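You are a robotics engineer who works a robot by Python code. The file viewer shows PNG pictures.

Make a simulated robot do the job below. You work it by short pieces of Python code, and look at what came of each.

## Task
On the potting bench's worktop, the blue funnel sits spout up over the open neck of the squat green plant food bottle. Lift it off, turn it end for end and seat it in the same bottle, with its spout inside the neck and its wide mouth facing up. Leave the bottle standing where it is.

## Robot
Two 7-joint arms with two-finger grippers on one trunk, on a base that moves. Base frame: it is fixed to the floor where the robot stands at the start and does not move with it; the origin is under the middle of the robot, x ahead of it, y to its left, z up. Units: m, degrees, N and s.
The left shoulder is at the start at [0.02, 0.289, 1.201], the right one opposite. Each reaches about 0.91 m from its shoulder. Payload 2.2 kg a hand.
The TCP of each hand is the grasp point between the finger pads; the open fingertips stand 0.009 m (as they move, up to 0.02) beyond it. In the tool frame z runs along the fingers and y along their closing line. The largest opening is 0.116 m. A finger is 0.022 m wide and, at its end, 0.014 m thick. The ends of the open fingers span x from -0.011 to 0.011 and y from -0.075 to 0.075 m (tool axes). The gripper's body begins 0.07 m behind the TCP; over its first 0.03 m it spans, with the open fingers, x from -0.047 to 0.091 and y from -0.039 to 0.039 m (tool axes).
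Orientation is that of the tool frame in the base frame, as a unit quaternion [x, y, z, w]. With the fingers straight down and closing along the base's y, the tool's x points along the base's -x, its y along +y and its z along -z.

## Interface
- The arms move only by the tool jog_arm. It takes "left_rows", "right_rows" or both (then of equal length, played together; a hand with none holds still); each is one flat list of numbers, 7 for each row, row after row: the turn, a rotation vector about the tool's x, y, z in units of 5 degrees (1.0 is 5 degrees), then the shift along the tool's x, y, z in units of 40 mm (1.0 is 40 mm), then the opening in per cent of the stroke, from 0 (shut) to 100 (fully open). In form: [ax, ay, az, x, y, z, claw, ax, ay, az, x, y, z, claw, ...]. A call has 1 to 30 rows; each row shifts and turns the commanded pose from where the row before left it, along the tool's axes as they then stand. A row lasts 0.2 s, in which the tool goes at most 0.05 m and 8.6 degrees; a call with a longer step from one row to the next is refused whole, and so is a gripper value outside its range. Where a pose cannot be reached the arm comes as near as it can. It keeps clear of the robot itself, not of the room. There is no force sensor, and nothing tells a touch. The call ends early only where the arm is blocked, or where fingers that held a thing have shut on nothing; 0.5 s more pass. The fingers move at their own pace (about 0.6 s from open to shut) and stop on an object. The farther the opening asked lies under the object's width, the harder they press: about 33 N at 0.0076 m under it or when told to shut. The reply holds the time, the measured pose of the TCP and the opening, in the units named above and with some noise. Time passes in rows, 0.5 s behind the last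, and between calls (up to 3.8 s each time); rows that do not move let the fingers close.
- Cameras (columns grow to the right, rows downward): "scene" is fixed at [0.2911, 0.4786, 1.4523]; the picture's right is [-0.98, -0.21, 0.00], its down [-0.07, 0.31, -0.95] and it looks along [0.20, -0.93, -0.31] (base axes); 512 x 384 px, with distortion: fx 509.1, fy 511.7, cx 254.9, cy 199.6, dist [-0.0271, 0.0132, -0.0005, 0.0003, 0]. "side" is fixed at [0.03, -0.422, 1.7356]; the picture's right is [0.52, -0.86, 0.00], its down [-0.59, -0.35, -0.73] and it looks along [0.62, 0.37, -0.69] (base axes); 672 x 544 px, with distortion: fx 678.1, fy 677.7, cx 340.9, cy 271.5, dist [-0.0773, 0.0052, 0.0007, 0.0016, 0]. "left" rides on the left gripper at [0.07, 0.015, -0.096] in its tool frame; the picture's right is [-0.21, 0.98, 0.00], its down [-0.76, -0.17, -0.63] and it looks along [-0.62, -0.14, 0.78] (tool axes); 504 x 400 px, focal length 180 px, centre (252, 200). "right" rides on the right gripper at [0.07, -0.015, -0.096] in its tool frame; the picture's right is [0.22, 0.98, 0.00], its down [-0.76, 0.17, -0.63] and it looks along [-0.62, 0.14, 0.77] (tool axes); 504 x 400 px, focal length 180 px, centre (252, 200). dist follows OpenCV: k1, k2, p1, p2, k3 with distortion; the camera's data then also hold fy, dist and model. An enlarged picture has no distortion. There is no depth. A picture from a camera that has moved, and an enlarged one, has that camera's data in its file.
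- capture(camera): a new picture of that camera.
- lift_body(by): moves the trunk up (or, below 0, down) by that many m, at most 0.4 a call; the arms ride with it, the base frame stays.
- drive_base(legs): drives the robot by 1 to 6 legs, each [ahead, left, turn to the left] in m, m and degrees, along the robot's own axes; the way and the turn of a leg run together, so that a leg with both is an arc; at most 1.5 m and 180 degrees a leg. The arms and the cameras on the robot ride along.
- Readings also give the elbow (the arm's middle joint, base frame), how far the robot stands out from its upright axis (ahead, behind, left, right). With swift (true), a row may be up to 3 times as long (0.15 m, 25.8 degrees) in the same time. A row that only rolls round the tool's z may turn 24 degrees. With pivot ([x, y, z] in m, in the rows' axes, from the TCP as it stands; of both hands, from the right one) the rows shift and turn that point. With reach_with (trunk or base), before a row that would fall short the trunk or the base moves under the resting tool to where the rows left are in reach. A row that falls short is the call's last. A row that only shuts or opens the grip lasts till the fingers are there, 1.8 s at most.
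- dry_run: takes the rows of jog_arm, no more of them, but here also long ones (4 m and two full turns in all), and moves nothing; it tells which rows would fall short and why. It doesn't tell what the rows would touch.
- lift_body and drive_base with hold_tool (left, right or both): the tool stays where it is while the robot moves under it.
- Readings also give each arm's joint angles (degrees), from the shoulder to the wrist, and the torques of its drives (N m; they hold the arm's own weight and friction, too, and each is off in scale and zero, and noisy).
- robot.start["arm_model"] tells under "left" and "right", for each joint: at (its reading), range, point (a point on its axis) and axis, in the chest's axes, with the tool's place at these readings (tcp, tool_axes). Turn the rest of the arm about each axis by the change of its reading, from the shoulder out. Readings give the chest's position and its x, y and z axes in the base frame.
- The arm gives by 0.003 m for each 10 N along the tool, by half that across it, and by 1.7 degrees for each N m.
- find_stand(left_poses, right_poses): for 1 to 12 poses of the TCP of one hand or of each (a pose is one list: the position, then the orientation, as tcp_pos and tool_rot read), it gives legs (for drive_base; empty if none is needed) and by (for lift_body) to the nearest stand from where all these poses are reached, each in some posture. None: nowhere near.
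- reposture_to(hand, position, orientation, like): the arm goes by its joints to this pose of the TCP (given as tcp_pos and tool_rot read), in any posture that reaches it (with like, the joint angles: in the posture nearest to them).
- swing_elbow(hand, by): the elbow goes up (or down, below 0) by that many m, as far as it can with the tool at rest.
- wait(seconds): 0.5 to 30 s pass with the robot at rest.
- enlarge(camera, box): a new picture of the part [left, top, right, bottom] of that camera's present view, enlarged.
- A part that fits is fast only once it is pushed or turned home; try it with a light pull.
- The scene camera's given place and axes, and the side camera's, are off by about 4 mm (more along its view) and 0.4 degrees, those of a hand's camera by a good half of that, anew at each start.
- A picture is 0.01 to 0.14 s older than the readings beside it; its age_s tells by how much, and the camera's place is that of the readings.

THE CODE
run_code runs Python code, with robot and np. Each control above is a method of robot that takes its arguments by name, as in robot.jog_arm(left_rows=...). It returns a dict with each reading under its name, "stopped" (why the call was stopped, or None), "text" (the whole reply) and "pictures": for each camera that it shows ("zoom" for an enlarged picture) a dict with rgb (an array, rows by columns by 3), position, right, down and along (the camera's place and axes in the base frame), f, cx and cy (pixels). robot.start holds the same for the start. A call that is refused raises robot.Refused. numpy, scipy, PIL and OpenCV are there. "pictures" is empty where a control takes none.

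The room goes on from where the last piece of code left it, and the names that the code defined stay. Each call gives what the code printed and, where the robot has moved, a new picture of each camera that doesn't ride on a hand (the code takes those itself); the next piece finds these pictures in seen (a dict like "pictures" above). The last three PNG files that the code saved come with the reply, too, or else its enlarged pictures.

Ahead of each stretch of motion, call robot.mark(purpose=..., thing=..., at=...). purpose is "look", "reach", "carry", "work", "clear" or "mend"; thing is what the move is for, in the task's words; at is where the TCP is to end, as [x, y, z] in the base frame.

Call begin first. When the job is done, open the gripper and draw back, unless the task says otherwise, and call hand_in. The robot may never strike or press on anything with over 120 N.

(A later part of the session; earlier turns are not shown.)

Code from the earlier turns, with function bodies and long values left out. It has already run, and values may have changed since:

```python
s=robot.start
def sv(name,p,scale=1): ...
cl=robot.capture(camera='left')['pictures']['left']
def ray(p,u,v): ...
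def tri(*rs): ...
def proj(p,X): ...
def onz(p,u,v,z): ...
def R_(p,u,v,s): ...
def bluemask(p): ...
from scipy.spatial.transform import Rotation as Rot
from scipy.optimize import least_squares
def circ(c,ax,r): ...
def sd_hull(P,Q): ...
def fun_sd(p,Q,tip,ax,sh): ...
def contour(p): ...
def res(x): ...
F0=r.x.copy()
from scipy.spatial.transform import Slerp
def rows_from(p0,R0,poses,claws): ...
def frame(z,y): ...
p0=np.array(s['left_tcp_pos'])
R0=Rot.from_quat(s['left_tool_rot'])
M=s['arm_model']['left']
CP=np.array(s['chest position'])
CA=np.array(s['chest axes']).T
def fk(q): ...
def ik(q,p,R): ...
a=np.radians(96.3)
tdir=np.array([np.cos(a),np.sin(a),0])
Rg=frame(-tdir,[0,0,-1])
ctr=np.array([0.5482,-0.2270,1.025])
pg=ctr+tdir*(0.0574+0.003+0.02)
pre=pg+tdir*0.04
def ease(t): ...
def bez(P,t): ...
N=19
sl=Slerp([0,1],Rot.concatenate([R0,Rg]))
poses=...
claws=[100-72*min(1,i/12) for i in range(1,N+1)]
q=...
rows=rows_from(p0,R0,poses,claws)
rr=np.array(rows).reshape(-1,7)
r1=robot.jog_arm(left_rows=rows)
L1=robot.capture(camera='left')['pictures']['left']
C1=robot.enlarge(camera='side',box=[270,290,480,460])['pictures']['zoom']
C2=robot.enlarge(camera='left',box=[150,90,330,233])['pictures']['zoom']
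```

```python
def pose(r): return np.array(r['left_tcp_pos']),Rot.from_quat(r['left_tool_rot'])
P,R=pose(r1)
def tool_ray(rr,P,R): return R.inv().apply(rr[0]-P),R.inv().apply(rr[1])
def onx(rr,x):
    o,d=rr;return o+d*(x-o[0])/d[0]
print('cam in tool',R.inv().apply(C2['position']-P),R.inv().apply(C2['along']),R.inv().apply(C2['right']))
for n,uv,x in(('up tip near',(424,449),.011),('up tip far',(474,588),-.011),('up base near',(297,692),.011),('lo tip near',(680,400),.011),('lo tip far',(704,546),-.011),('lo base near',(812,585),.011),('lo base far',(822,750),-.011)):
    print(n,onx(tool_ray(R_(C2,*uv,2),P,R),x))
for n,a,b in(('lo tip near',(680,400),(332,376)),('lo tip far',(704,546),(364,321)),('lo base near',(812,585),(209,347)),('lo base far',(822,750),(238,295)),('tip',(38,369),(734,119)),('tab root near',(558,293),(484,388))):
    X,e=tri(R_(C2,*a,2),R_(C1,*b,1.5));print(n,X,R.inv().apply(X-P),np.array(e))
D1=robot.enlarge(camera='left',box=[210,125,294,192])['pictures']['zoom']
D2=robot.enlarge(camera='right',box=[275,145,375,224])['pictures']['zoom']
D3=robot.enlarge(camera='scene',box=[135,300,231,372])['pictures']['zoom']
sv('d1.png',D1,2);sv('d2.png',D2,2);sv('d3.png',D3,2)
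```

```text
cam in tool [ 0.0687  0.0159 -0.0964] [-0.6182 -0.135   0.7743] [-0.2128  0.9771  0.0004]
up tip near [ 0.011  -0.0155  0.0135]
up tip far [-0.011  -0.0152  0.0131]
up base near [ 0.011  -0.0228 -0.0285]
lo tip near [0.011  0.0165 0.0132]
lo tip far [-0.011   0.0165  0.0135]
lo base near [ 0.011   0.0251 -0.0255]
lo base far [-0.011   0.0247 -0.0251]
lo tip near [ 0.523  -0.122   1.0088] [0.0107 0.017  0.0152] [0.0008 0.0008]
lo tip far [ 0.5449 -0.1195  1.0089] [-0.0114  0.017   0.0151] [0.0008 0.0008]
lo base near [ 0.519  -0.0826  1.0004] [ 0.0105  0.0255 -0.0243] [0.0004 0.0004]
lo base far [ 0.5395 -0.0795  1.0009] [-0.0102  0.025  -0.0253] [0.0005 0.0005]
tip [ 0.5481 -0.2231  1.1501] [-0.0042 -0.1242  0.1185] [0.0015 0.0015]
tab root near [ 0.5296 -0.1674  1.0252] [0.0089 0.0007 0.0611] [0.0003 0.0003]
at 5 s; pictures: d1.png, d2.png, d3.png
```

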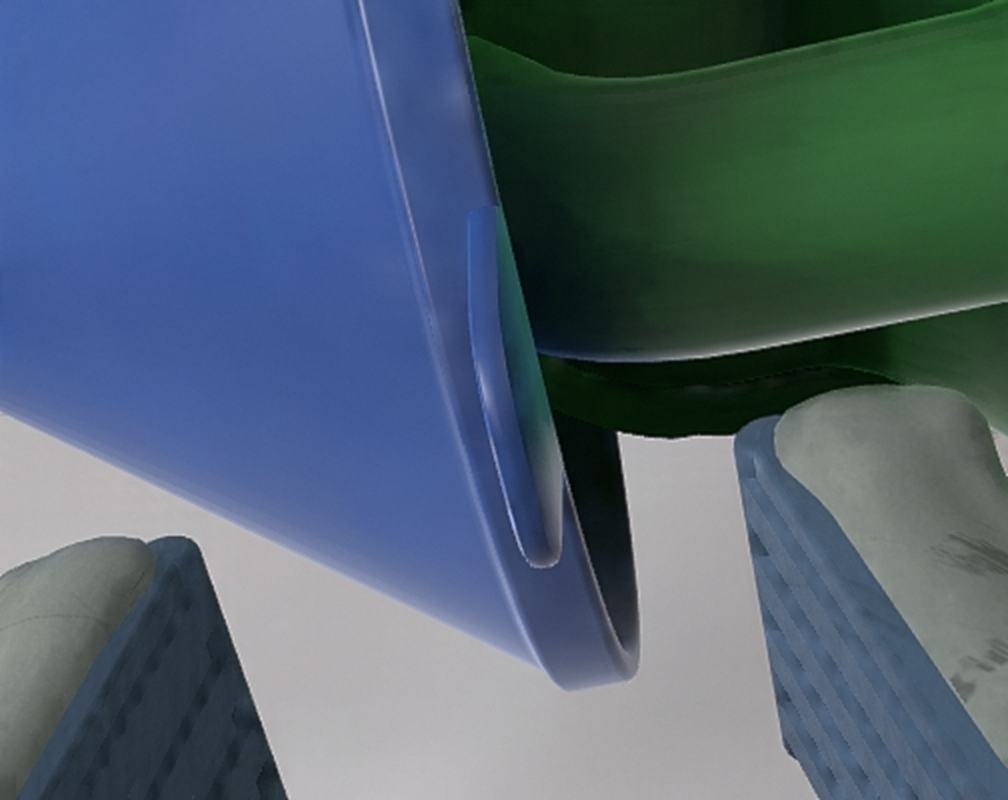

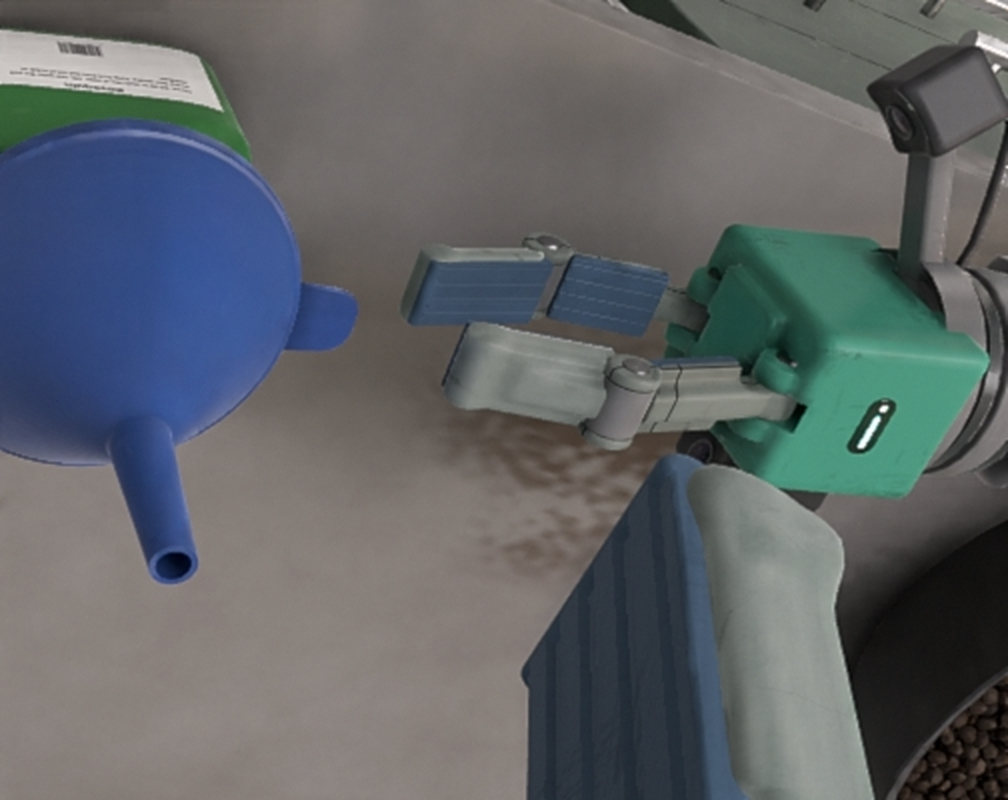

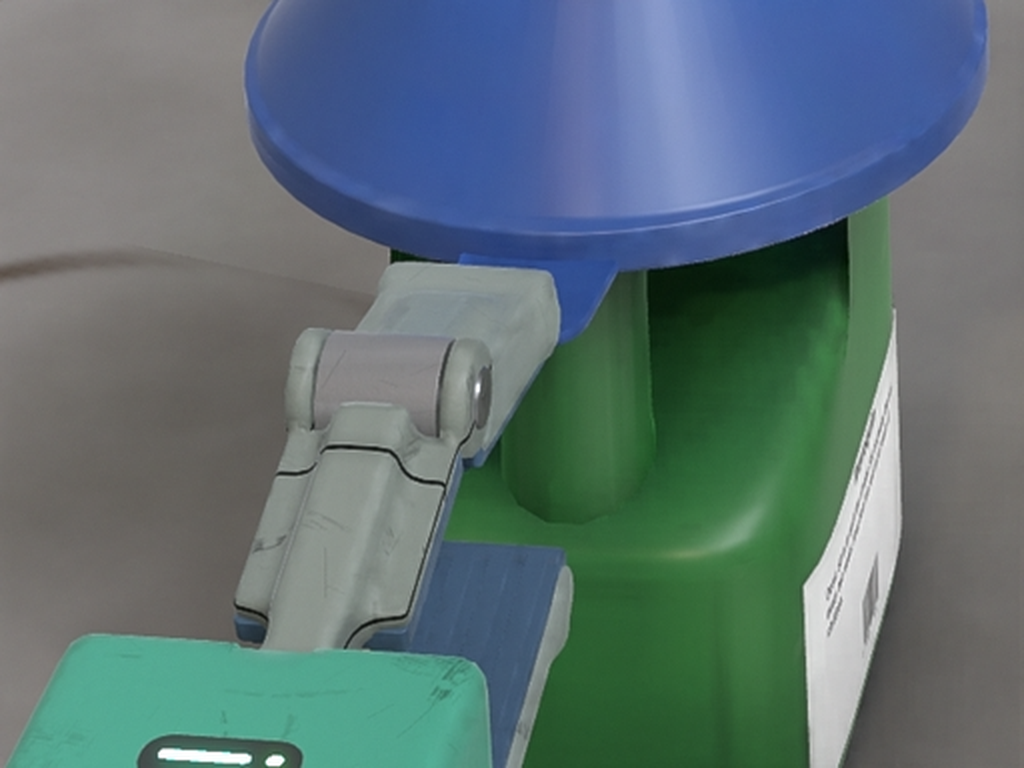

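```python
for n,uv,x in(('up tip near',(313,387),.011),('up tip far',(343,422),-.011),('up base near',(292,462),.011),('up base far',(340,508),-.011),('lo tip near',(709,307),.011),('lo tip far',(702,365),-.011),('lo base far',(708,452),-.011),('kn up',(247,487),.013),('kn lo',(790,402),.013)):
    print('open',n,onx(tool_ray(R_(cl,*uv,2),p0,R0),x))
for n,uv,x in(('kn up',(357,432),.013),('kn lo',(641,383),.013),('prox lo tip',(616,411),.011),('prox lo base',(616,530),.011)):
    print('now',n,onx(tool_ray(R_(L1,*uv,2),P,R),x))
E1=robot.enlarge(camera='left',box=[140,60,300,187])['pictures']['zoom']
def fitpose(views,Qs,x0,sh,w=0.3):
    n=len(views);ax0=x0[3:6]/np.linalg.norm(x0[3:6])
    a=np.cross(ax0,[0.3,1,0.1]);a/=np.linalg.norm(a);b=np.cross(ax0,a)
    def AX(x):
        v=ax0+a*x[3]+b*x[4];return v/np.linalg.norm(v)
    W=np.repeat(np.broadcast_to(w,n),2)
    def res(x):
        out=[]
        for i,(p,Q) in enumerate(zip(views,Qs)):
            k=np.linalg.norm(x[:3]-p['position'])/p['f']*1000
            out.append((fun_sd(p,Q+x[5+2*i:7+2*i]/k,x[:3],AX(x),sh)+0.5)*k)
        out=np.concatenate(out);c=0.5
        return np.r_[np.sign(out)*c*np.sqrt(np.log1p((out/c)**2)),x[5:]*W]
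    r=least_squares(res,np.r_[x0[:3],0,0,np.zeros(2*n)],x_scale=np.r_[np.ones(3)*1e-3,0.01,0.01,np.ones(2*n)])
    return r.x[:3],AX(r.x),r.x[5:],np.median(abs(r.fun))
SH=F0[5:11]
Qe=contour(E1)
tip,ax,off,e=fitpose([E1],[Qe],np.r_[0.548,-0.224,1.149,0,0,-1],SH,w=30)
print(tip,ax,off,e);print('rim centre in tool',R.inv().apply(tip+ax*0.1237-P),R.inv().apply(ax))
sv('e1.png',E1,2)
```

```text
open up tip near [ 0.011  -0.0644  0.0039]
open up tip far [-0.011  -0.0675  0.0104]
open up base near [ 0.011  -0.0545 -0.0314]
open up base far [-0.011  -0.0528 -0.031 ]
open lo tip near [0.011  0.0651 0.0069]
open lo tip far [-0.011   0.0661  0.0077]
open lo base far [-0.011   0.0526 -0.0293]
open kn up [ 0.013  -0.0611 -0.0398]
open kn lo [ 0.013   0.0608 -0.0392]
now kn up [ 0.013  -0.0354 -0.0294]
now kn lo [ 0.013   0.0364 -0.0286]
now prox lo tip [ 0.011   0.0292 -0.0346]
now prox lo base [ 0.011   0.0224 -0.0634]
[ 0.5483 -0.2205  1.1524] [ 0.0258 -0.0739 -0.9969] [ 0.0048 -0.0016] 0.4867033505108098
rim centre in tool [-0.0062 -0.0031  0.1253] [-0.0121  0.997   0.0759]
at 5 s; pictures: e1.png
```

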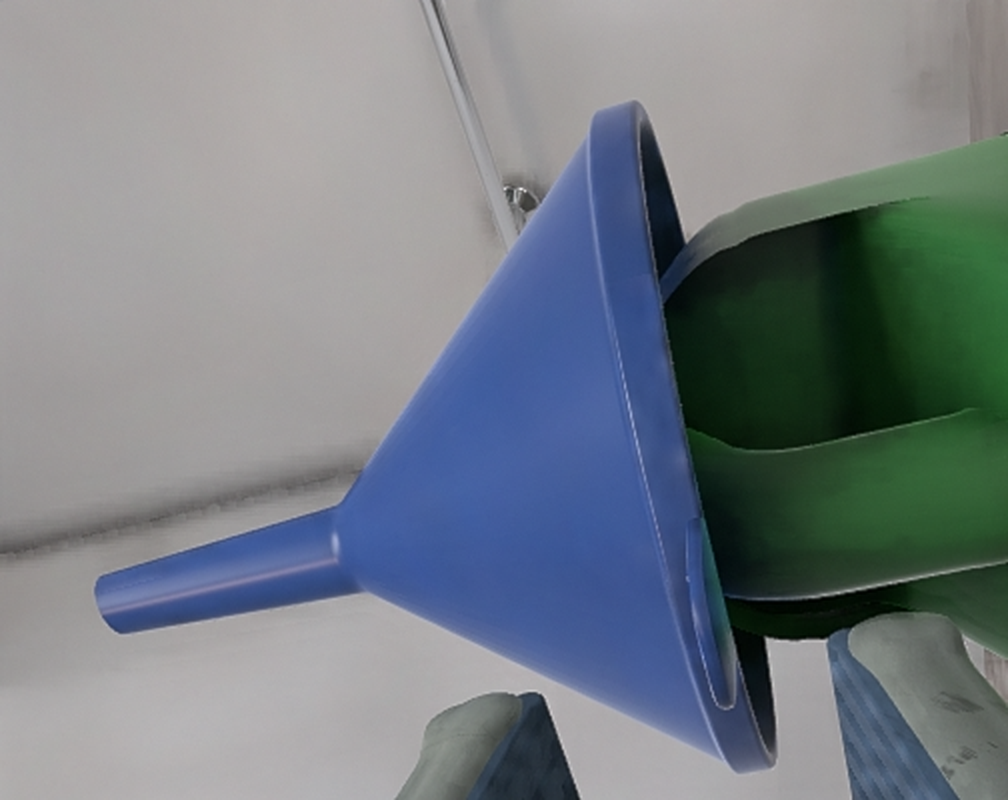

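```python
for n,a,b in(('lo tip near',(C2,680,400),(432,262)),('lo tip far',(C2,704,546),(409,322)),('tip',(C2,38,369),(173,565)),('tab root near',(D1,470,210),(301,284))):
    X,e=tri(R_(*a,2),R_(D2,*b,2));print(n,X,R.inv().apply(X-P),np.array(e))
def onzt(rr,z):
    o,d=rr;return o+d*(z-o[2])/d[2]
for n,uv,z in(('root top',(469,210),.061),('root bot',(497,207),.061),('end top',(497,455),.0405),('end bot',(522,450),.0405)):
    print(n,onzt(tool_ray(R_(D1,*uv,2),P,R),z))
for n,p,sc,pts in(('side',C1,1.5,[(484,388),(511,327),(436,335)]),('right',D2,2,[(301,284),(286,350),(354,322)])):
    print(n,[R.inv().apply(onz(p,u/sc,v/sc,1.0255)-P) for u,v in pts])
print('pads',[R.inv().apply(onz(p,u/sc,v/sc,P[2]-0.016)-P) for p,sc,u,v in((C1,1.5,332,376),(C1,1.5,364,321),(D2,2,432,262),(D2,2,409,322))])
```

```text
lo tip near [ 0.5271 -0.1273  1.0091] [0.0072 0.0167 0.021 ] [0.0003 0.0003]
lo tip far [ 0.5489 -0.1241  1.0088] [-0.0148  0.0172  0.0202] [0.001 0.001]
tip [ 0.55   -0.2272  1.1528] [-0.0056 -0.1269  0.1228] [0.0016 0.0016]
tab root near [ 0.5328 -0.1716  1.0267] [ 0.0061 -0.0008  0.0656] [0.0007 0.0007]
root top [ 0.0085 -0.      0.061 ]
root bot [0.0083 0.0021 0.061 ]
end top [-0.0013  0.      0.0405]
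end bot [-0.0013  0.0018  0.0405]
side [array([0.0095, 0.0004, 0.0614]), array([-0.0136,  0.0005,  0.0598]), array([-0.0021,  0.0004,  0.0418])]
right [array([0.0046, 0.0004, 0.0645]), array([-0.018 ,  0.0005,  0.0623]), array([-0.0063,  0.0004,  0.0451])]
pads [array([0.0124, 0.0159, 0.0161]), array([-0.0097,  0.0161,  0.016 ]), array([0.0077, 0.016 , 0.0213]), array([-0.0134,  0.0161,  0.0212])]
at 5 s; pictures: none, as the robot has not moved
```

```python
d=np.array([-0.003,0.0,0.0425])
tgt=P+R.apply(d)
robot.mark(purpose='reach',thing='blue funnel',at=[float(v) for v in tgt])
fr=[0.15,0.3,0.3,0.18,0.07];rows=[]
for f,c in zip(fr,[28,26,23,20,17]): rows+=[0,0,0,*(d*f/0.04),c]
rows+=[0,0,0,0,0,0,0]*2
r2=robot.jog_arm(left_rows=[float(v) for v in rows]);print(r2['text'])
G1=robot.enlarge(camera='side',box=[300,295,480,460])['pictures']['zoom']
G2=robot.enlarge(camera='left',box=[120,60,380,266])['pictures']['zoom']
G3=robot.enlarge(camera='left',box=[205,145,289,212])['pictures']['zoom']
sv('g1.png',G1,1.5);sv('g2.png',G2,2);sv('g3.png',G3,2)
```

```text
time: 7.0
left_tcp_pos: [0.5409, -0.1477, 1.0229]
left_tool_rot: [-0.038, 0.708, -0.704, 0.038]
left_width: 0.0012
left_joint angles: [62.5, 14.5, 102.2, 81.4, -28.1, -19.9, 1.0]
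left_joint torques: [21.24, -2.22, 9.9, 4.38, 0.41, 0.06, 0.07]
left_elbow: [0.3403, 0.35, 1.0406]
right_tcp_pos: [0.3718, -0.3683, 1.3914]
right_tool_rot: [0.001, 1.0, 0.001, -0.003]
right_width: 0.1144
right_joint angles: [170.0, 42.1, 42.4, 90.8, -39.4, -107.8, 32.3]
right_joint torques: [11.61, -8.92, 6.06, -5.75, -0.03, 0.0, 0.03]
right_elbow: [0.0918, -0.518, 1.4744]
left joints allow a turn about the tool's z of: [200.0, -240.0]
trunk travel left (down, up): [-0.344, 0.146]
robot x, y, heading: [-0.0013, -0.0017, -0.1]
stands out: [0.579, 0.274, 0.422, 0.605]
chest position: [0.005, -0.0024, 1.1986]
chest axes: [[1.0, 0.0, -0.0037], [0.0, 1.0, 0.0021], [0.0037, -0.0021, 1.0]]
at 7 s; pictures: scene, side, g1.png, g2.png, g3.png
```

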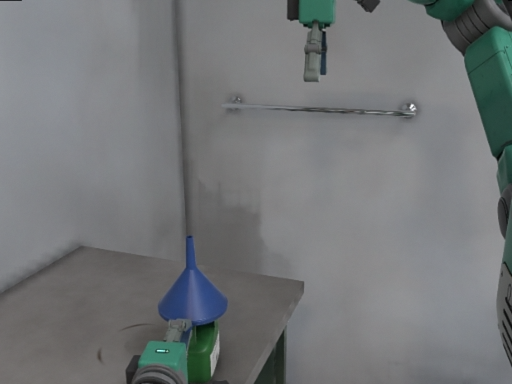

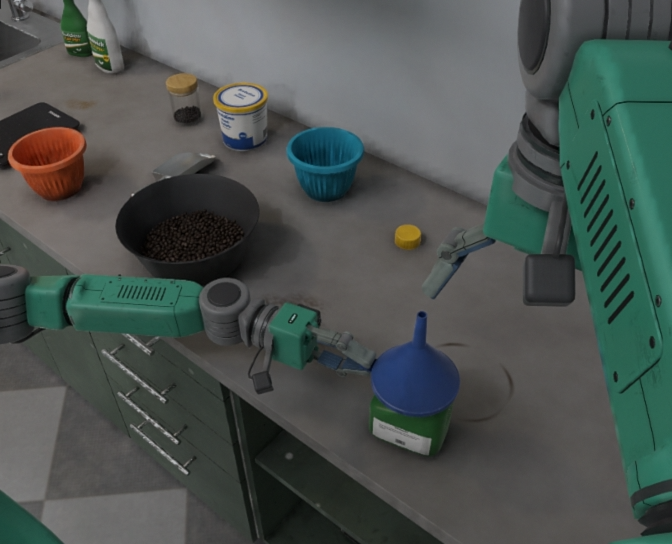

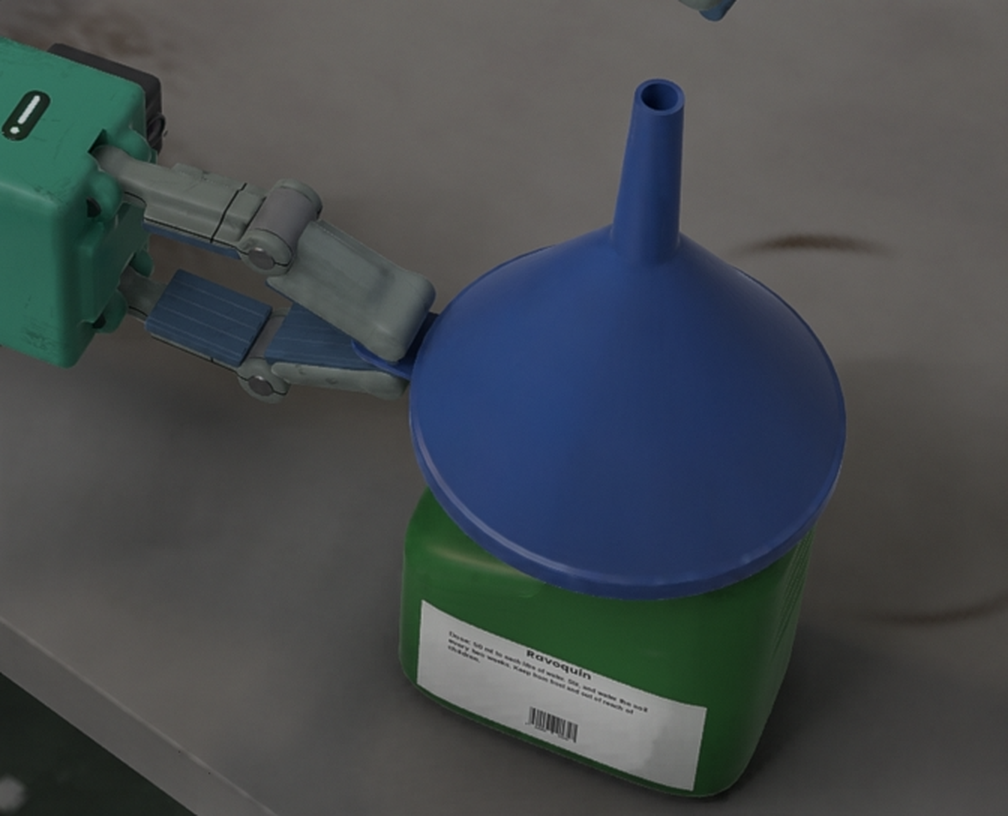

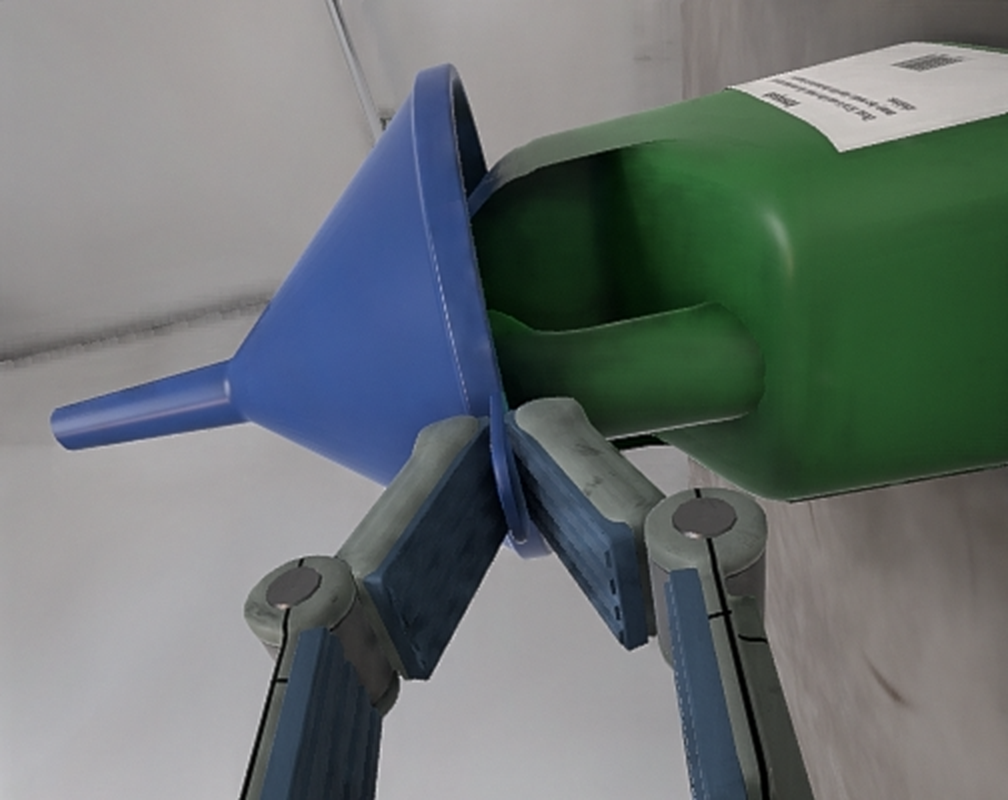

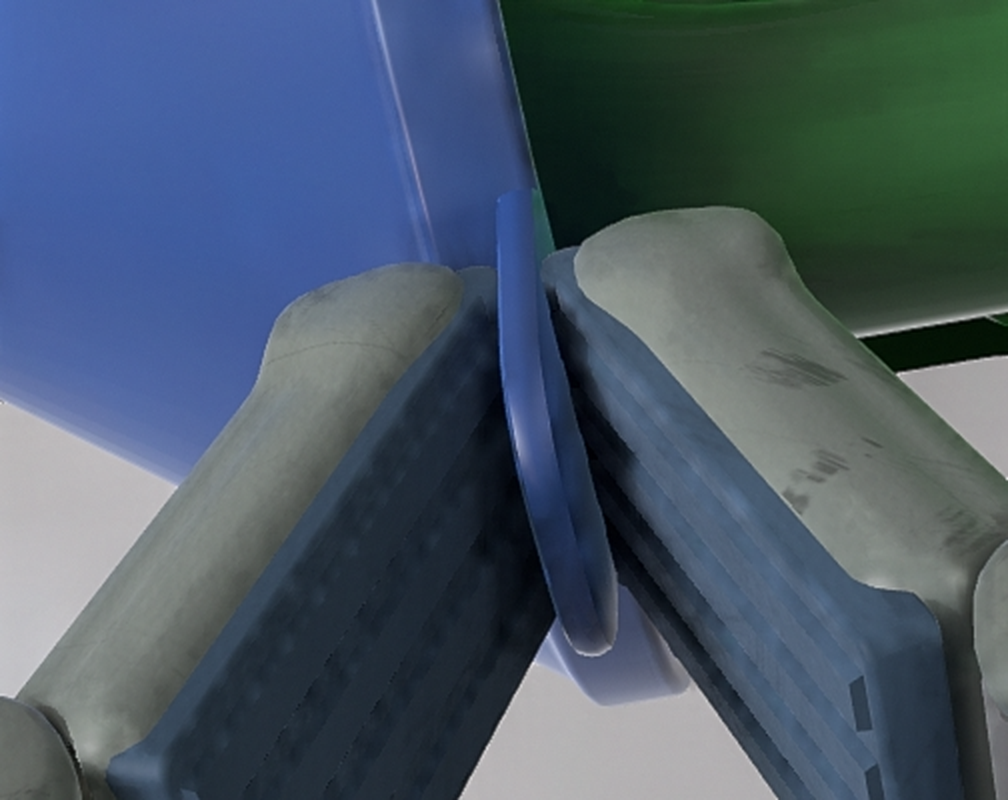

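```python
P2,R2=pose(r2)
tgt=P2+[0,0,0.13]
robot.mark(purpose='carry',thing='blue funnel',at=[float(v) for v in tgt])
N=9
poses=[(P2+(tgt-P2)*ease(i/N),R2) for i in range(1,N+1)]
r3=robot.jog_arm(left_rows=rows_from(P2,R2,poses,[0]*N));print(r3['text'])
H1=robot.enlarge(camera='side',box=[290,215,520,465])['pictures']['zoom']
H2=robot.enlarge(camera='left',box=[120,40,440,294])['pictures']['zoom']
H3=robot.enlarge(camera='left',box=[205,145,289,212])['pictures']['zoom']
sv('g1.png',H1,1.5);sv('g2.png',H2,2);sv('g3.png',H3,2)
```

```text
time: 9.2
left_tcp_pos: [0.5409, -0.147, 1.1543]
left_tool_rot: [-0.039, 0.708, -0.704, 0.038]
left_width: 0.0012
left_joint angles: [80.5, 17.5, 96.2, 88.8, -22.4, -13.6, 13.5]
left_joint torques: [21.14, -0.98, 11.43, 1.06, 0.25, 0.28, 0.01]
left_elbow: [0.3714, 0.3689, 1.1466]
right_tcp_pos: [0.3717, -0.3685, 1.3914]
right_tool_rot: [0.001, 1.0, 0.001, -0.003]
right_width: 0.1144
right_joint angles: [170.0, 42.1, 42.3, 90.8, -39.4, -107.8, 32.3]
right_joint torques: [11.91, -8.38, 6.02, -5.51, 0.02, -0.07, 0.03]
right_elbow: [0.0918, -0.518, 1.4744]
left joints allow a turn about the tool's z of: [220.0, -230.0]
trunk travel left (down, up): [-0.344, 0.146]
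robot x, y, heading: [-0.0013, -0.0017, -0.1]
stands out: [0.578, 0.274, 0.434, 0.605]
chest position: [0.005, -0.0024, 1.1986]
chest axes: [[1.0, 0.0, -0.0037], [0.0, 1.0, 0.0021], [0.0037, -0.0021, 1.0]]
at 9 s; pictures: scene, side, g1.png, g2.png, g3.png
```

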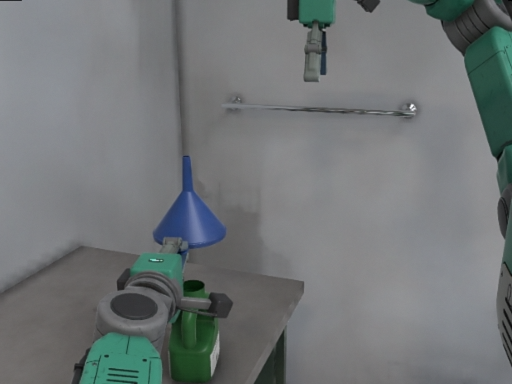

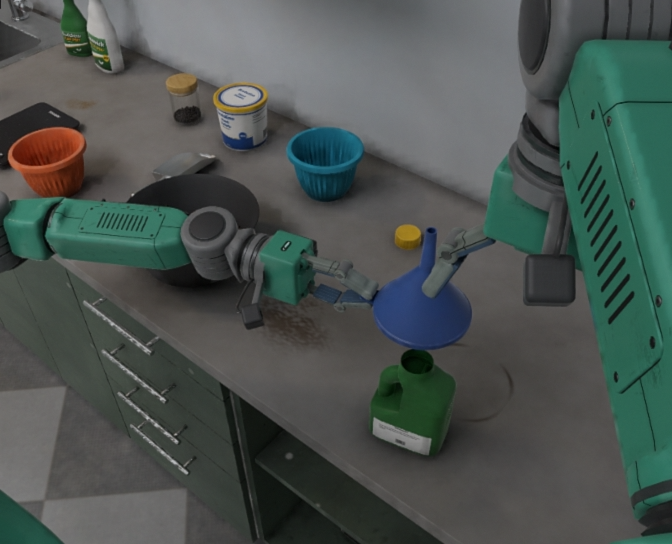

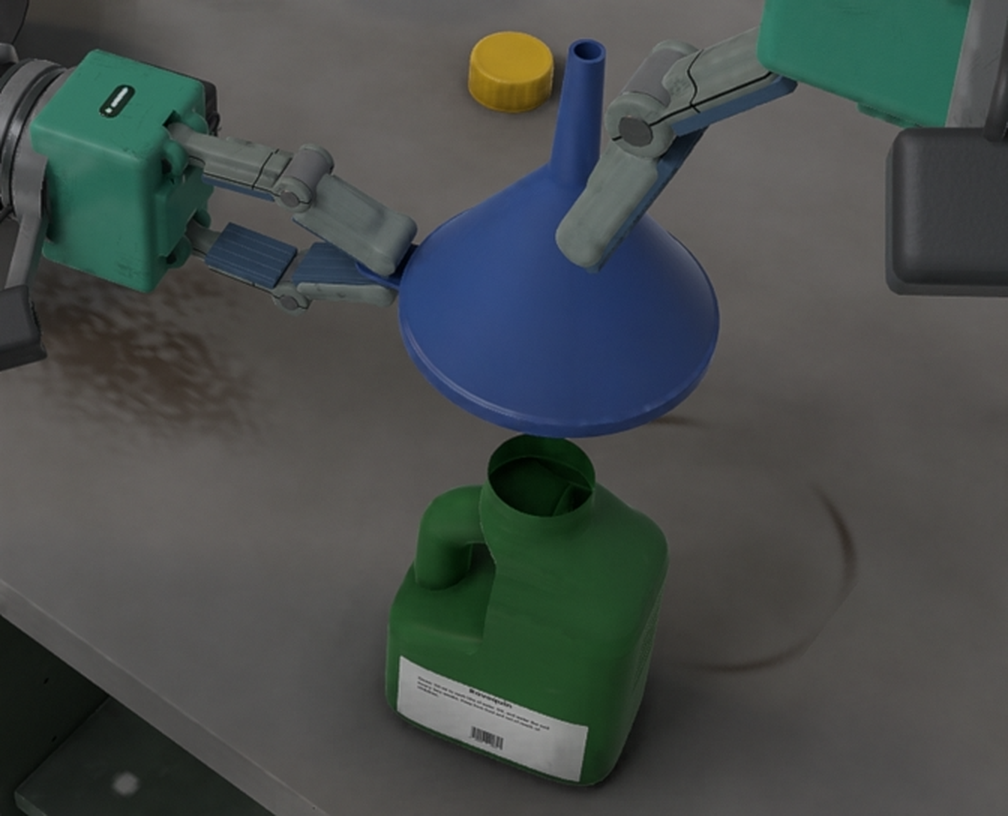

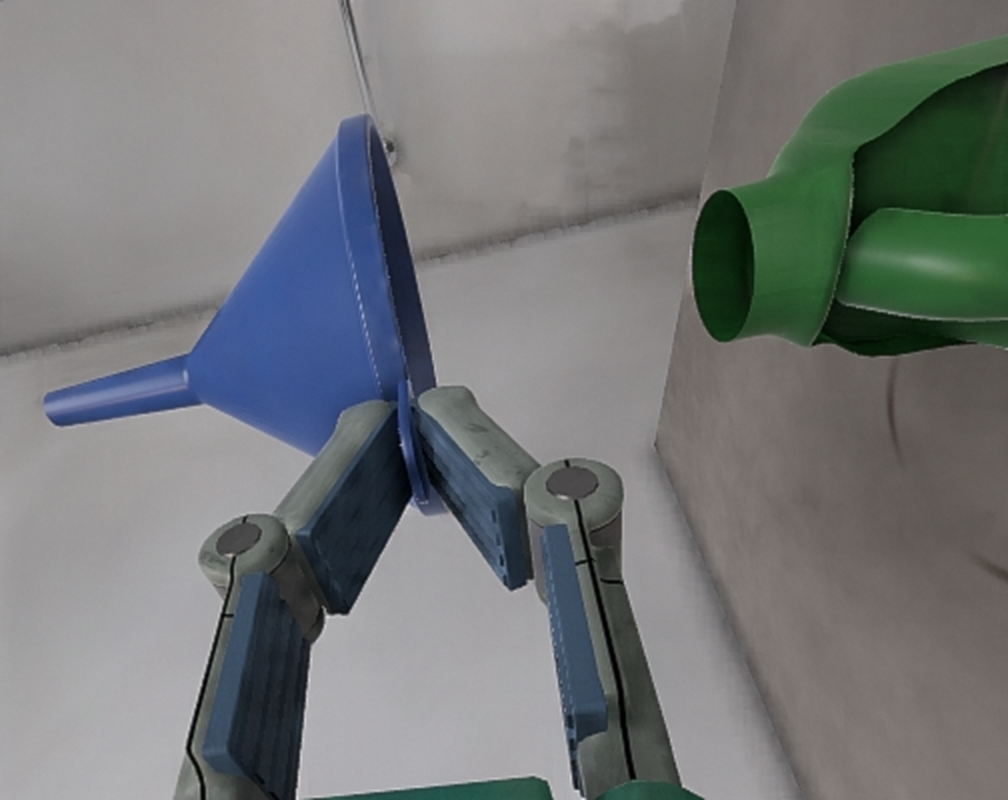

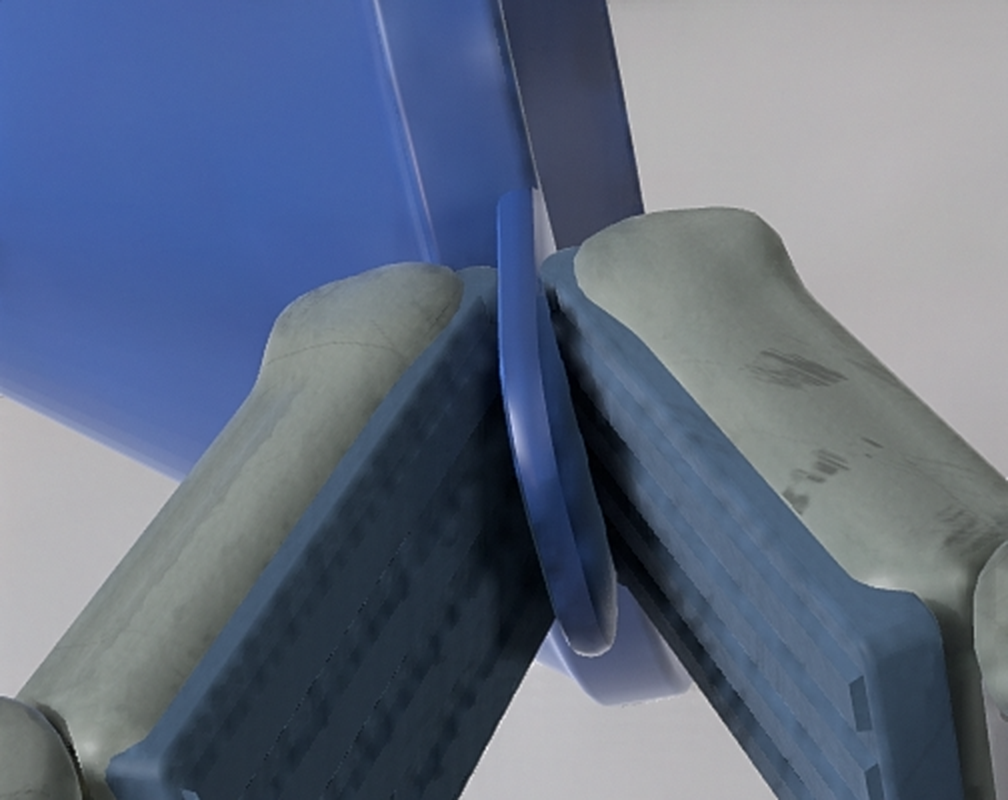

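```python
P3,R3=pose(r3)
N1=robot.enlarge(camera='side',box=[361,318,473,409])['pictures']['zoom']
N2=robot.enlarge(camera='left',box=[310,90,394,157])['pictures']['zoom']
N3=robot.enlarge(camera='right',box=[235,135,355,230])['pictures']['zoom']
N4=robot.enlarge(camera='scene',box=[90,145,300,303])['pictures']['zoom']
sv('g1.png',N1,1.5);sv('g2.png',N2,2);sv('g3.png',np.concatenate([N3['rgb'][:384],N4['rgb']],1),1.5)
```

```text
at 9 s; pictures: g1.png, g2.png, g3.png
```

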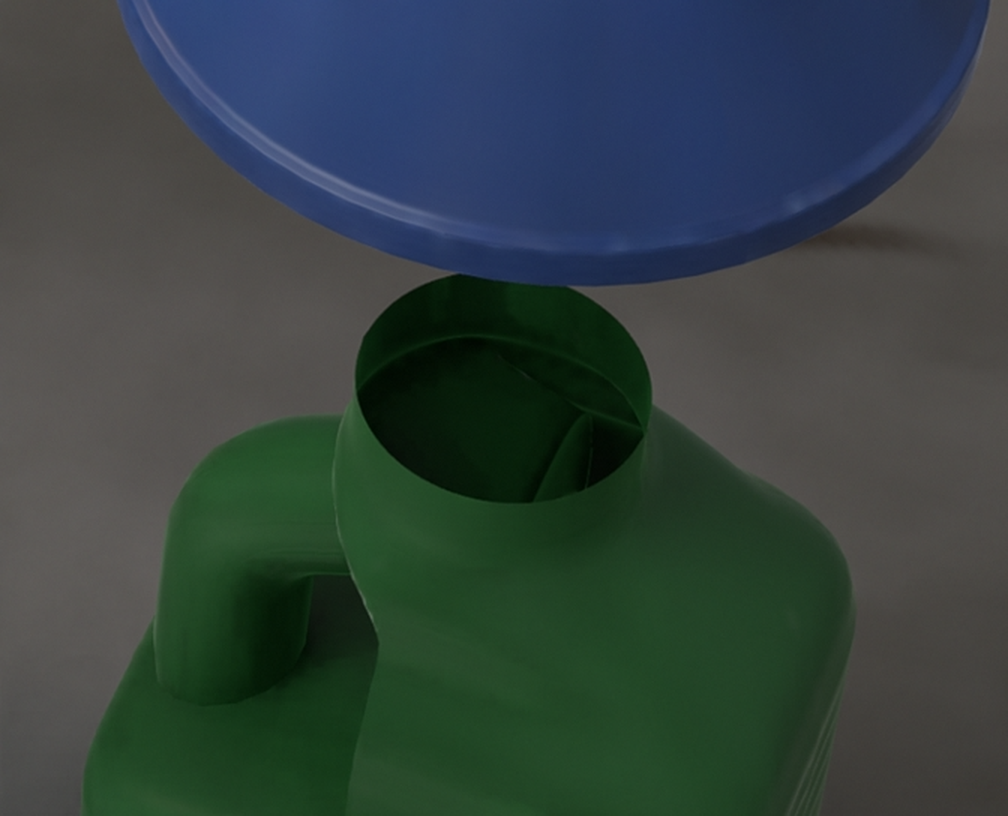

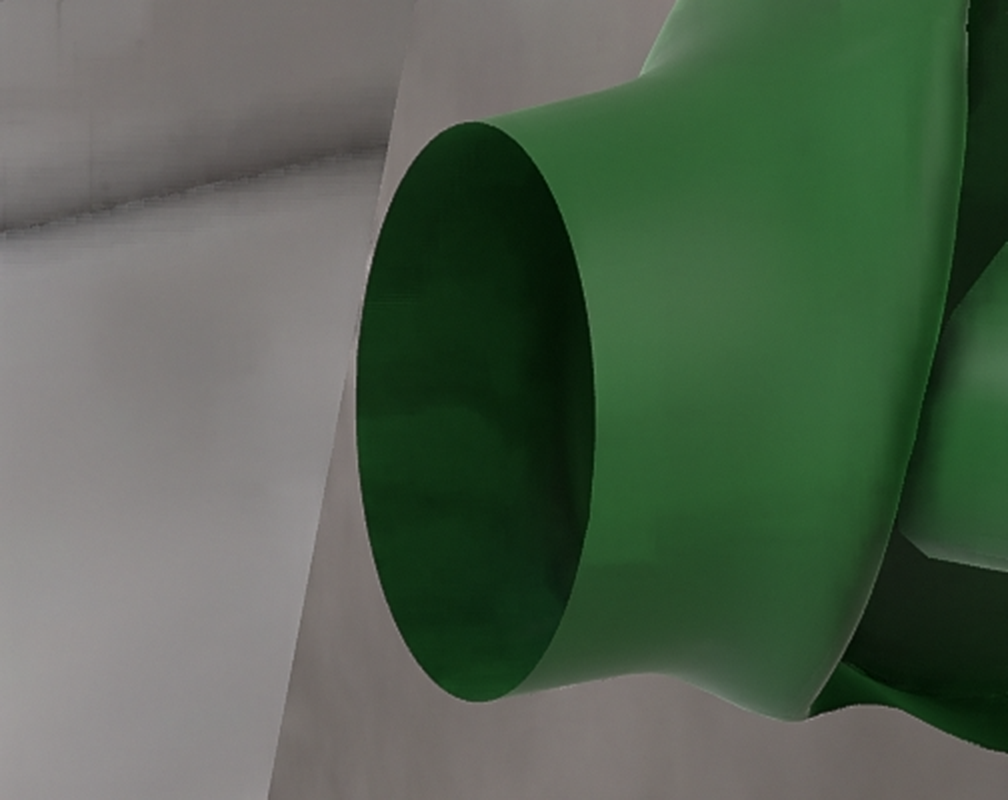

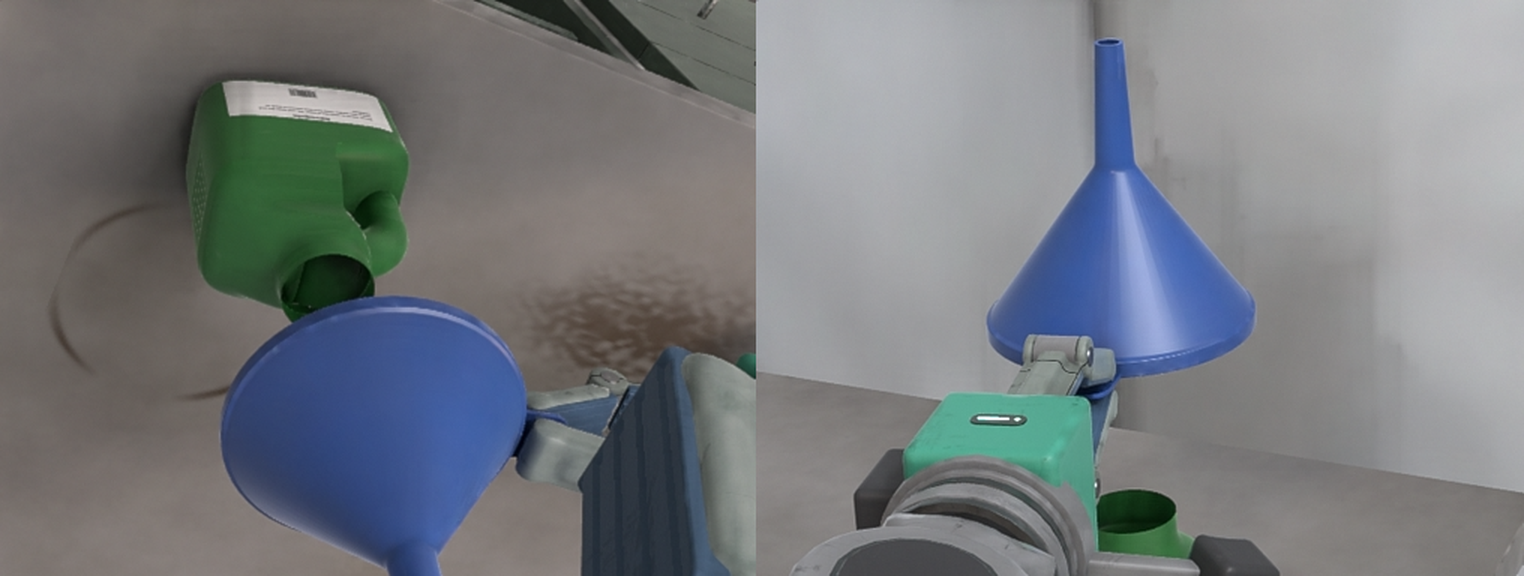

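```python
def px(pts,sc,dx=0): return (np.array(pts,float)+.5)/sc-.5-[dx,0]
n1=px([(356,378),(365,335),(400,296),(450,275),(580,291),(630,332),(652,392),(642,440),(590,487),(525,503),(450,491),(385,447)],1.5)
n2=px([(473,121),(420,150),(375,255),(357,400),(372,560),(420,670),(478,702),(530,672),(575,570),(596,420),(580,260),(535,155)],2)
def cres(x):
    out=[]
    for p,Q in((N1,n1),(N2,n2)):
        k=np.linalg.norm(x[:3]-p['position'])/p['f']*1000
        out.append(sd_hull(proj(p,circ(x[:3],np.array([0,0,1.]),x[3])),Q)*k)
    return np.concatenate(out)
rn=least_squares(cres,[0.548,-0.225,1.07,0.021],x_scale=1e-3);print('neck',rn.x,abs(rn.fun).max())
NECK=rn.x.copy()
print('neck 4cam',tri(R_(N1,504,387,1.5),R_(N2,476,412,2),R_(N3,327,293,1.5),ray(N4,1133/1.5-504,511/1.5)))
T,e=tri(R_(H1,587,51,1.5),R_(H2,50,410,2));print('tip',T,e,R3.inv().apply(T-P3))
T4,e=tri(R_(H1,587,51,1.5),R_(H2,50,410,2),ray(N4,1109/1.5-504,42/1.5));print('tip',T4,e)
vs=[H1,N4,N3];Qs_=[contour(p) for p in vs]
QH=px([(44,396),(100,381),(150,366),(187,354),(230,295),(280,222),(330,147),(342,120),(365,114),(390,170),(410,250),(428,340),(58,426),(120,417),(195,404),(250,425),(310,450)],2)
tip,ax,off,e=fitpose(vs+[H2],Qs_+[np.repeat(QH,10,0)],np.r_[T,0,0,-1],SH,w=[0.5,0.3,0.3,0.8])
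print(tip,ax,off,e)
tipT=R3.inv().apply(tip-P3);axT=R3.inv().apply(ax);print('in tool',tipT,axT,tipT+axT*0.1237)
```

```text
neck [ 0.5483 -0.2229  1.0617  0.0212] 0.3863821944560658
neck 4cam (array([ 0.548 , -0.2249,  1.0612]), [np.float64(0.001838984259620677), np.float64(0.0012107435997970896), np.float64(0.004118015896518387), np.float64(0.0037933138095837637)])
tip [ 0.5459 -0.2212  1.2798] [np.float64(0.000772839202240396), np.float64(0.0007728392022402994)] [ 0.0033 -0.1259  0.0736]
tip [ 0.5453 -0.2203  1.2778] [np.float64(0.001768216722237745), np.float64(0.0016051786438898473), np.float64(0.002269051100480066)]
[ 0.5477 -0.22    1.2758] [-0.008 -0.001 -1.   ] [-0.874   0.7361 -2.9113  1.23    4.157  -2.4554  2.2857  0.9907] 0.3656374230657751
in tool [ 0.0013 -0.1219  0.0726] [0.0069 1.     0.0058] [0.0022 0.0018 0.0733]
at 9 s; pictures: none, as the robot has not moved
```

```python
zdir=R3.apply([0,0,1]);zdir[2]=0
Rf=frame(zdir,[0,0,1])
Pf=NECK[:3]-Rf.apply([0.003,0,0.0745]);Pf[2]=1.215
w=np.r_[0.25,0.55,0.85,np.ones(19),0.85,0.55,0.25];u=np.cumsum(w)/w.sum()
corr=((R3*Rot.from_rotvec([0,0,np.pi])).inv()*Rf).as_rotvec();print(np.degrees(corr),Pf)
poses=[(P3+(Pf-P3)*ease(min(1,t/0.8)),R3*Rot.from_rotvec([0,0,np.pi*t])*Rot.from_rotvec(corr*t)) for t in u]
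rows=rows_from(P3,R3,poses,[0]*len(u))
low=Pf.copy();low[2]=1.113
dr=robot.dry_run(left_rows=rows+rows_from(Pf,Rf,[(low,Rf),(low-Rf.apply([0,0,0.1]),Rf)],[0,30]))['text'];print(dr)
if dr.startswith('every row'):
    robot.mark(purpose='work',thing='blue funnel',at=[float(v) for v in Pf])
    r4=robot.jog_arm(left_rows=rows);print(r4['text'])
    J1=robot.enlarge(camera='side',box=[300,200,530,465])['pictures']['zoom']
    J2=robot.capture(camera='left')['pictures']['left']
    J3=robot.enlarge(camera='scene',box=[90,170,300,328])['pictures']['zoom']
    sv('g1.png',J1,1.5);sv('g2.png',J2,2);sv('g3.png',J3,2)
```

```text
[-0.3281 -0.0002  0.0633] [ 0.5372 -0.1492  1.215 ]
every row is in reach
time: 14.5
left_tcp_pos: [0.5374, -0.1494, 1.2141]
left_tool_rot: [0.703, 0.04, 0.037, 0.709]
left_width: 0.0012
left_joint angles: [68.6, 11.4, 121.5, 89.5, -77.3, -29.4, -122.3]
left_joint torques: [21.16, -2.42, 9.85, 3.76, 0.34, 1.29, 0.06]
left_elbow: [0.363, 0.3315, 1.0848]
right_tcp_pos: [0.3718, -0.3683, 1.3914]
right_tool_rot: [0.001, 1.0, 0.001, -0.003]
right_width: 0.1144
right_joint angles: [170.0, 42.2, 42.3, 91.1, -39.5, -107.6, 32.4]
right_joint torques: [11.5, -8.58, 6.58, -5.91, -0.04, -0.09, -0.01]
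right_elbow: [0.0914, -0.5174, 1.4784]
left joints allow a turn about the tool's z of: [50.0, -360.0]
trunk travel left (down, up): [-0.344, 0.146]
robot x, y, heading: [-0.0013, -0.0017, -0.1]
stands out: [0.623, 0.274, 0.408, 0.605]
chest position: [0.0054, -0.0021, 1.2004]
chest axes: [[1.0, 0.0, -0.0038], [0.0, 1.0, 0.0021], [0.0038, -0.0021, 1.0]]
at 14 s; pictures: scene, side, g1.png, g2.png, g3.png
```

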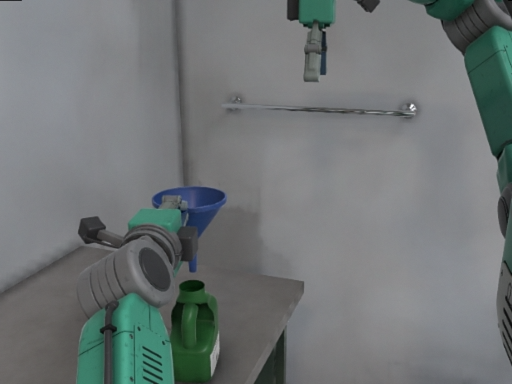

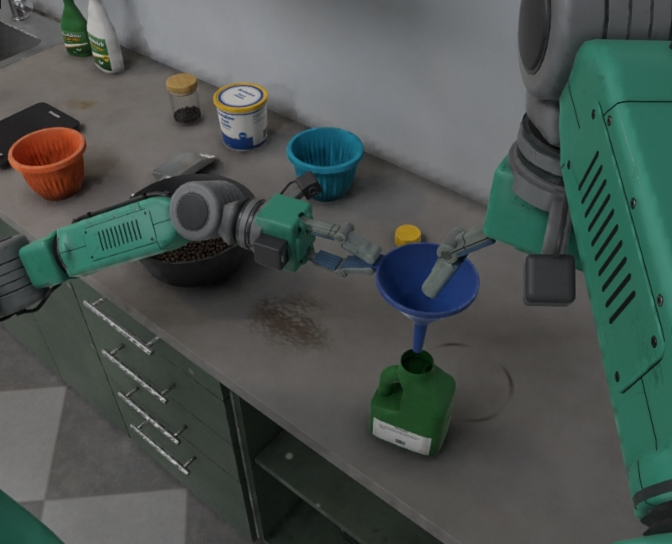

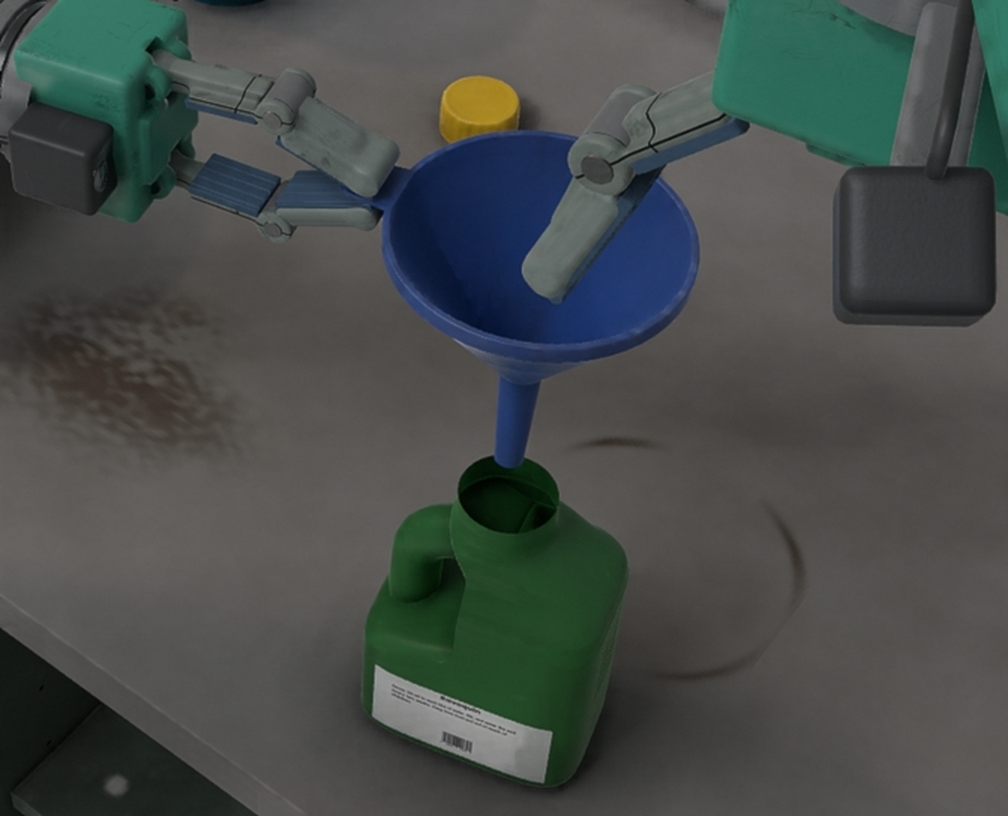

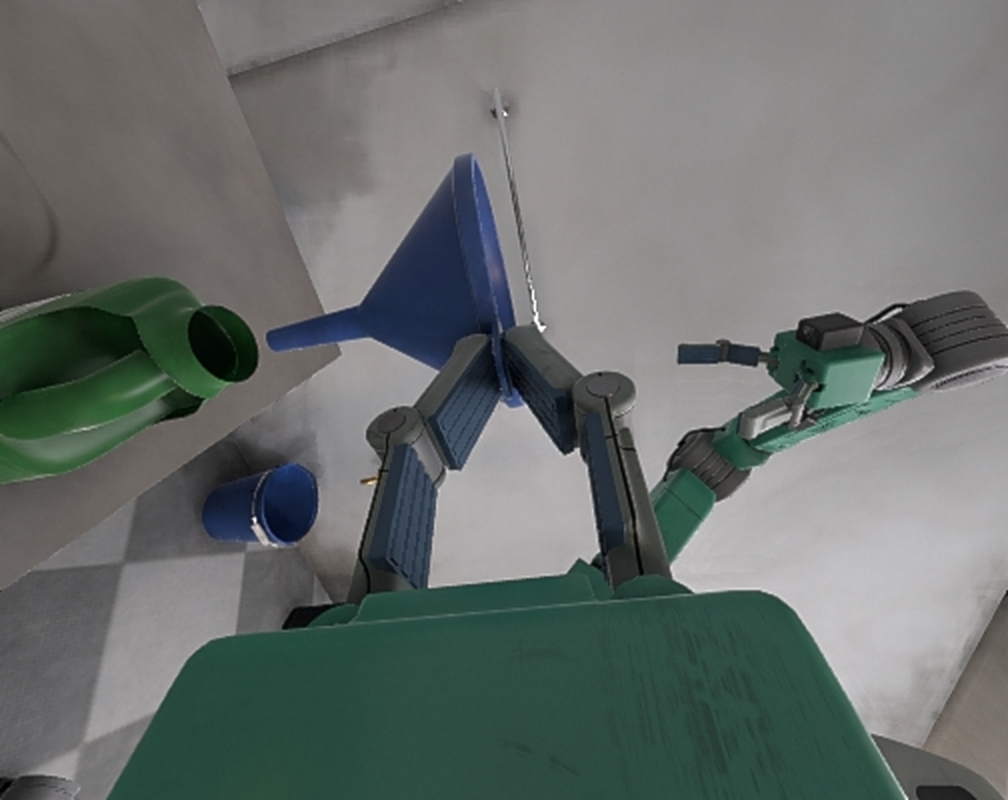

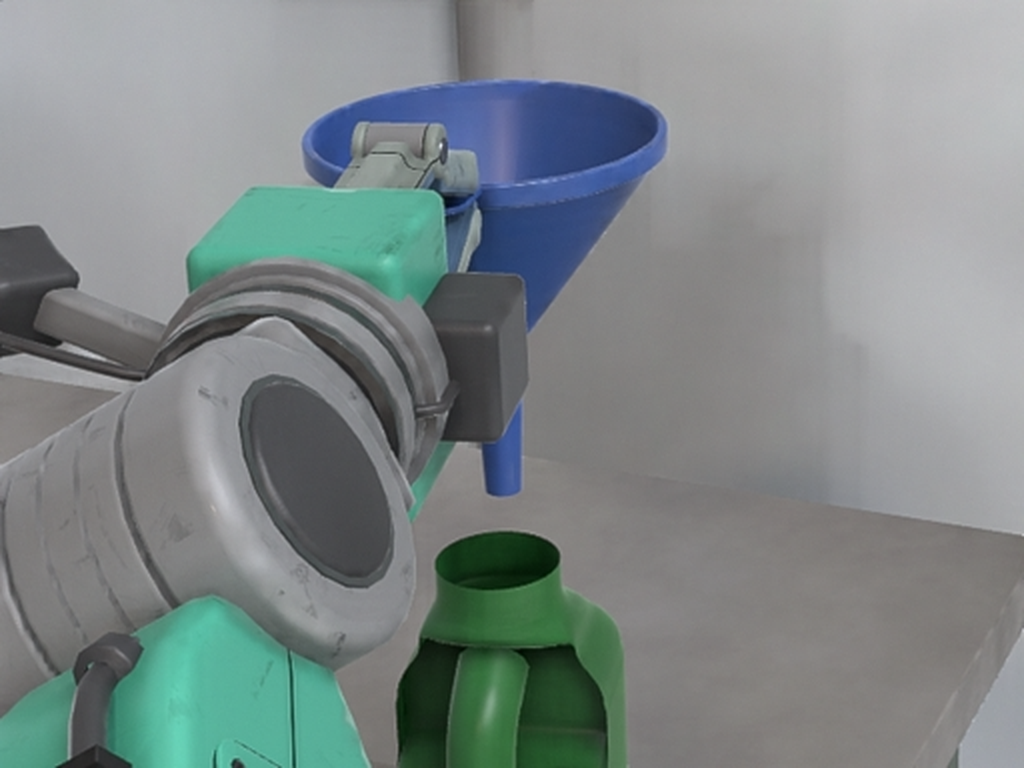

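```python
P4,R4=pose(r4)
K1=robot.enlarge(camera='left',box=[85,125,195,212])['pictures']['zoom']
K2=robot.enlarge(camera='side',box=[361,300,473,391])['pictures']['zoom']
K3=robot.enlarge(camera='scene',box=[150,245,236,310])['pictures']['zoom']
sv('g1.png',K1,2);sv('g2.png',K2,1.5);sv('g3.png',K3,2)
```

```text
at 14 s; pictures: g1.png, g2.png, g3.png
```

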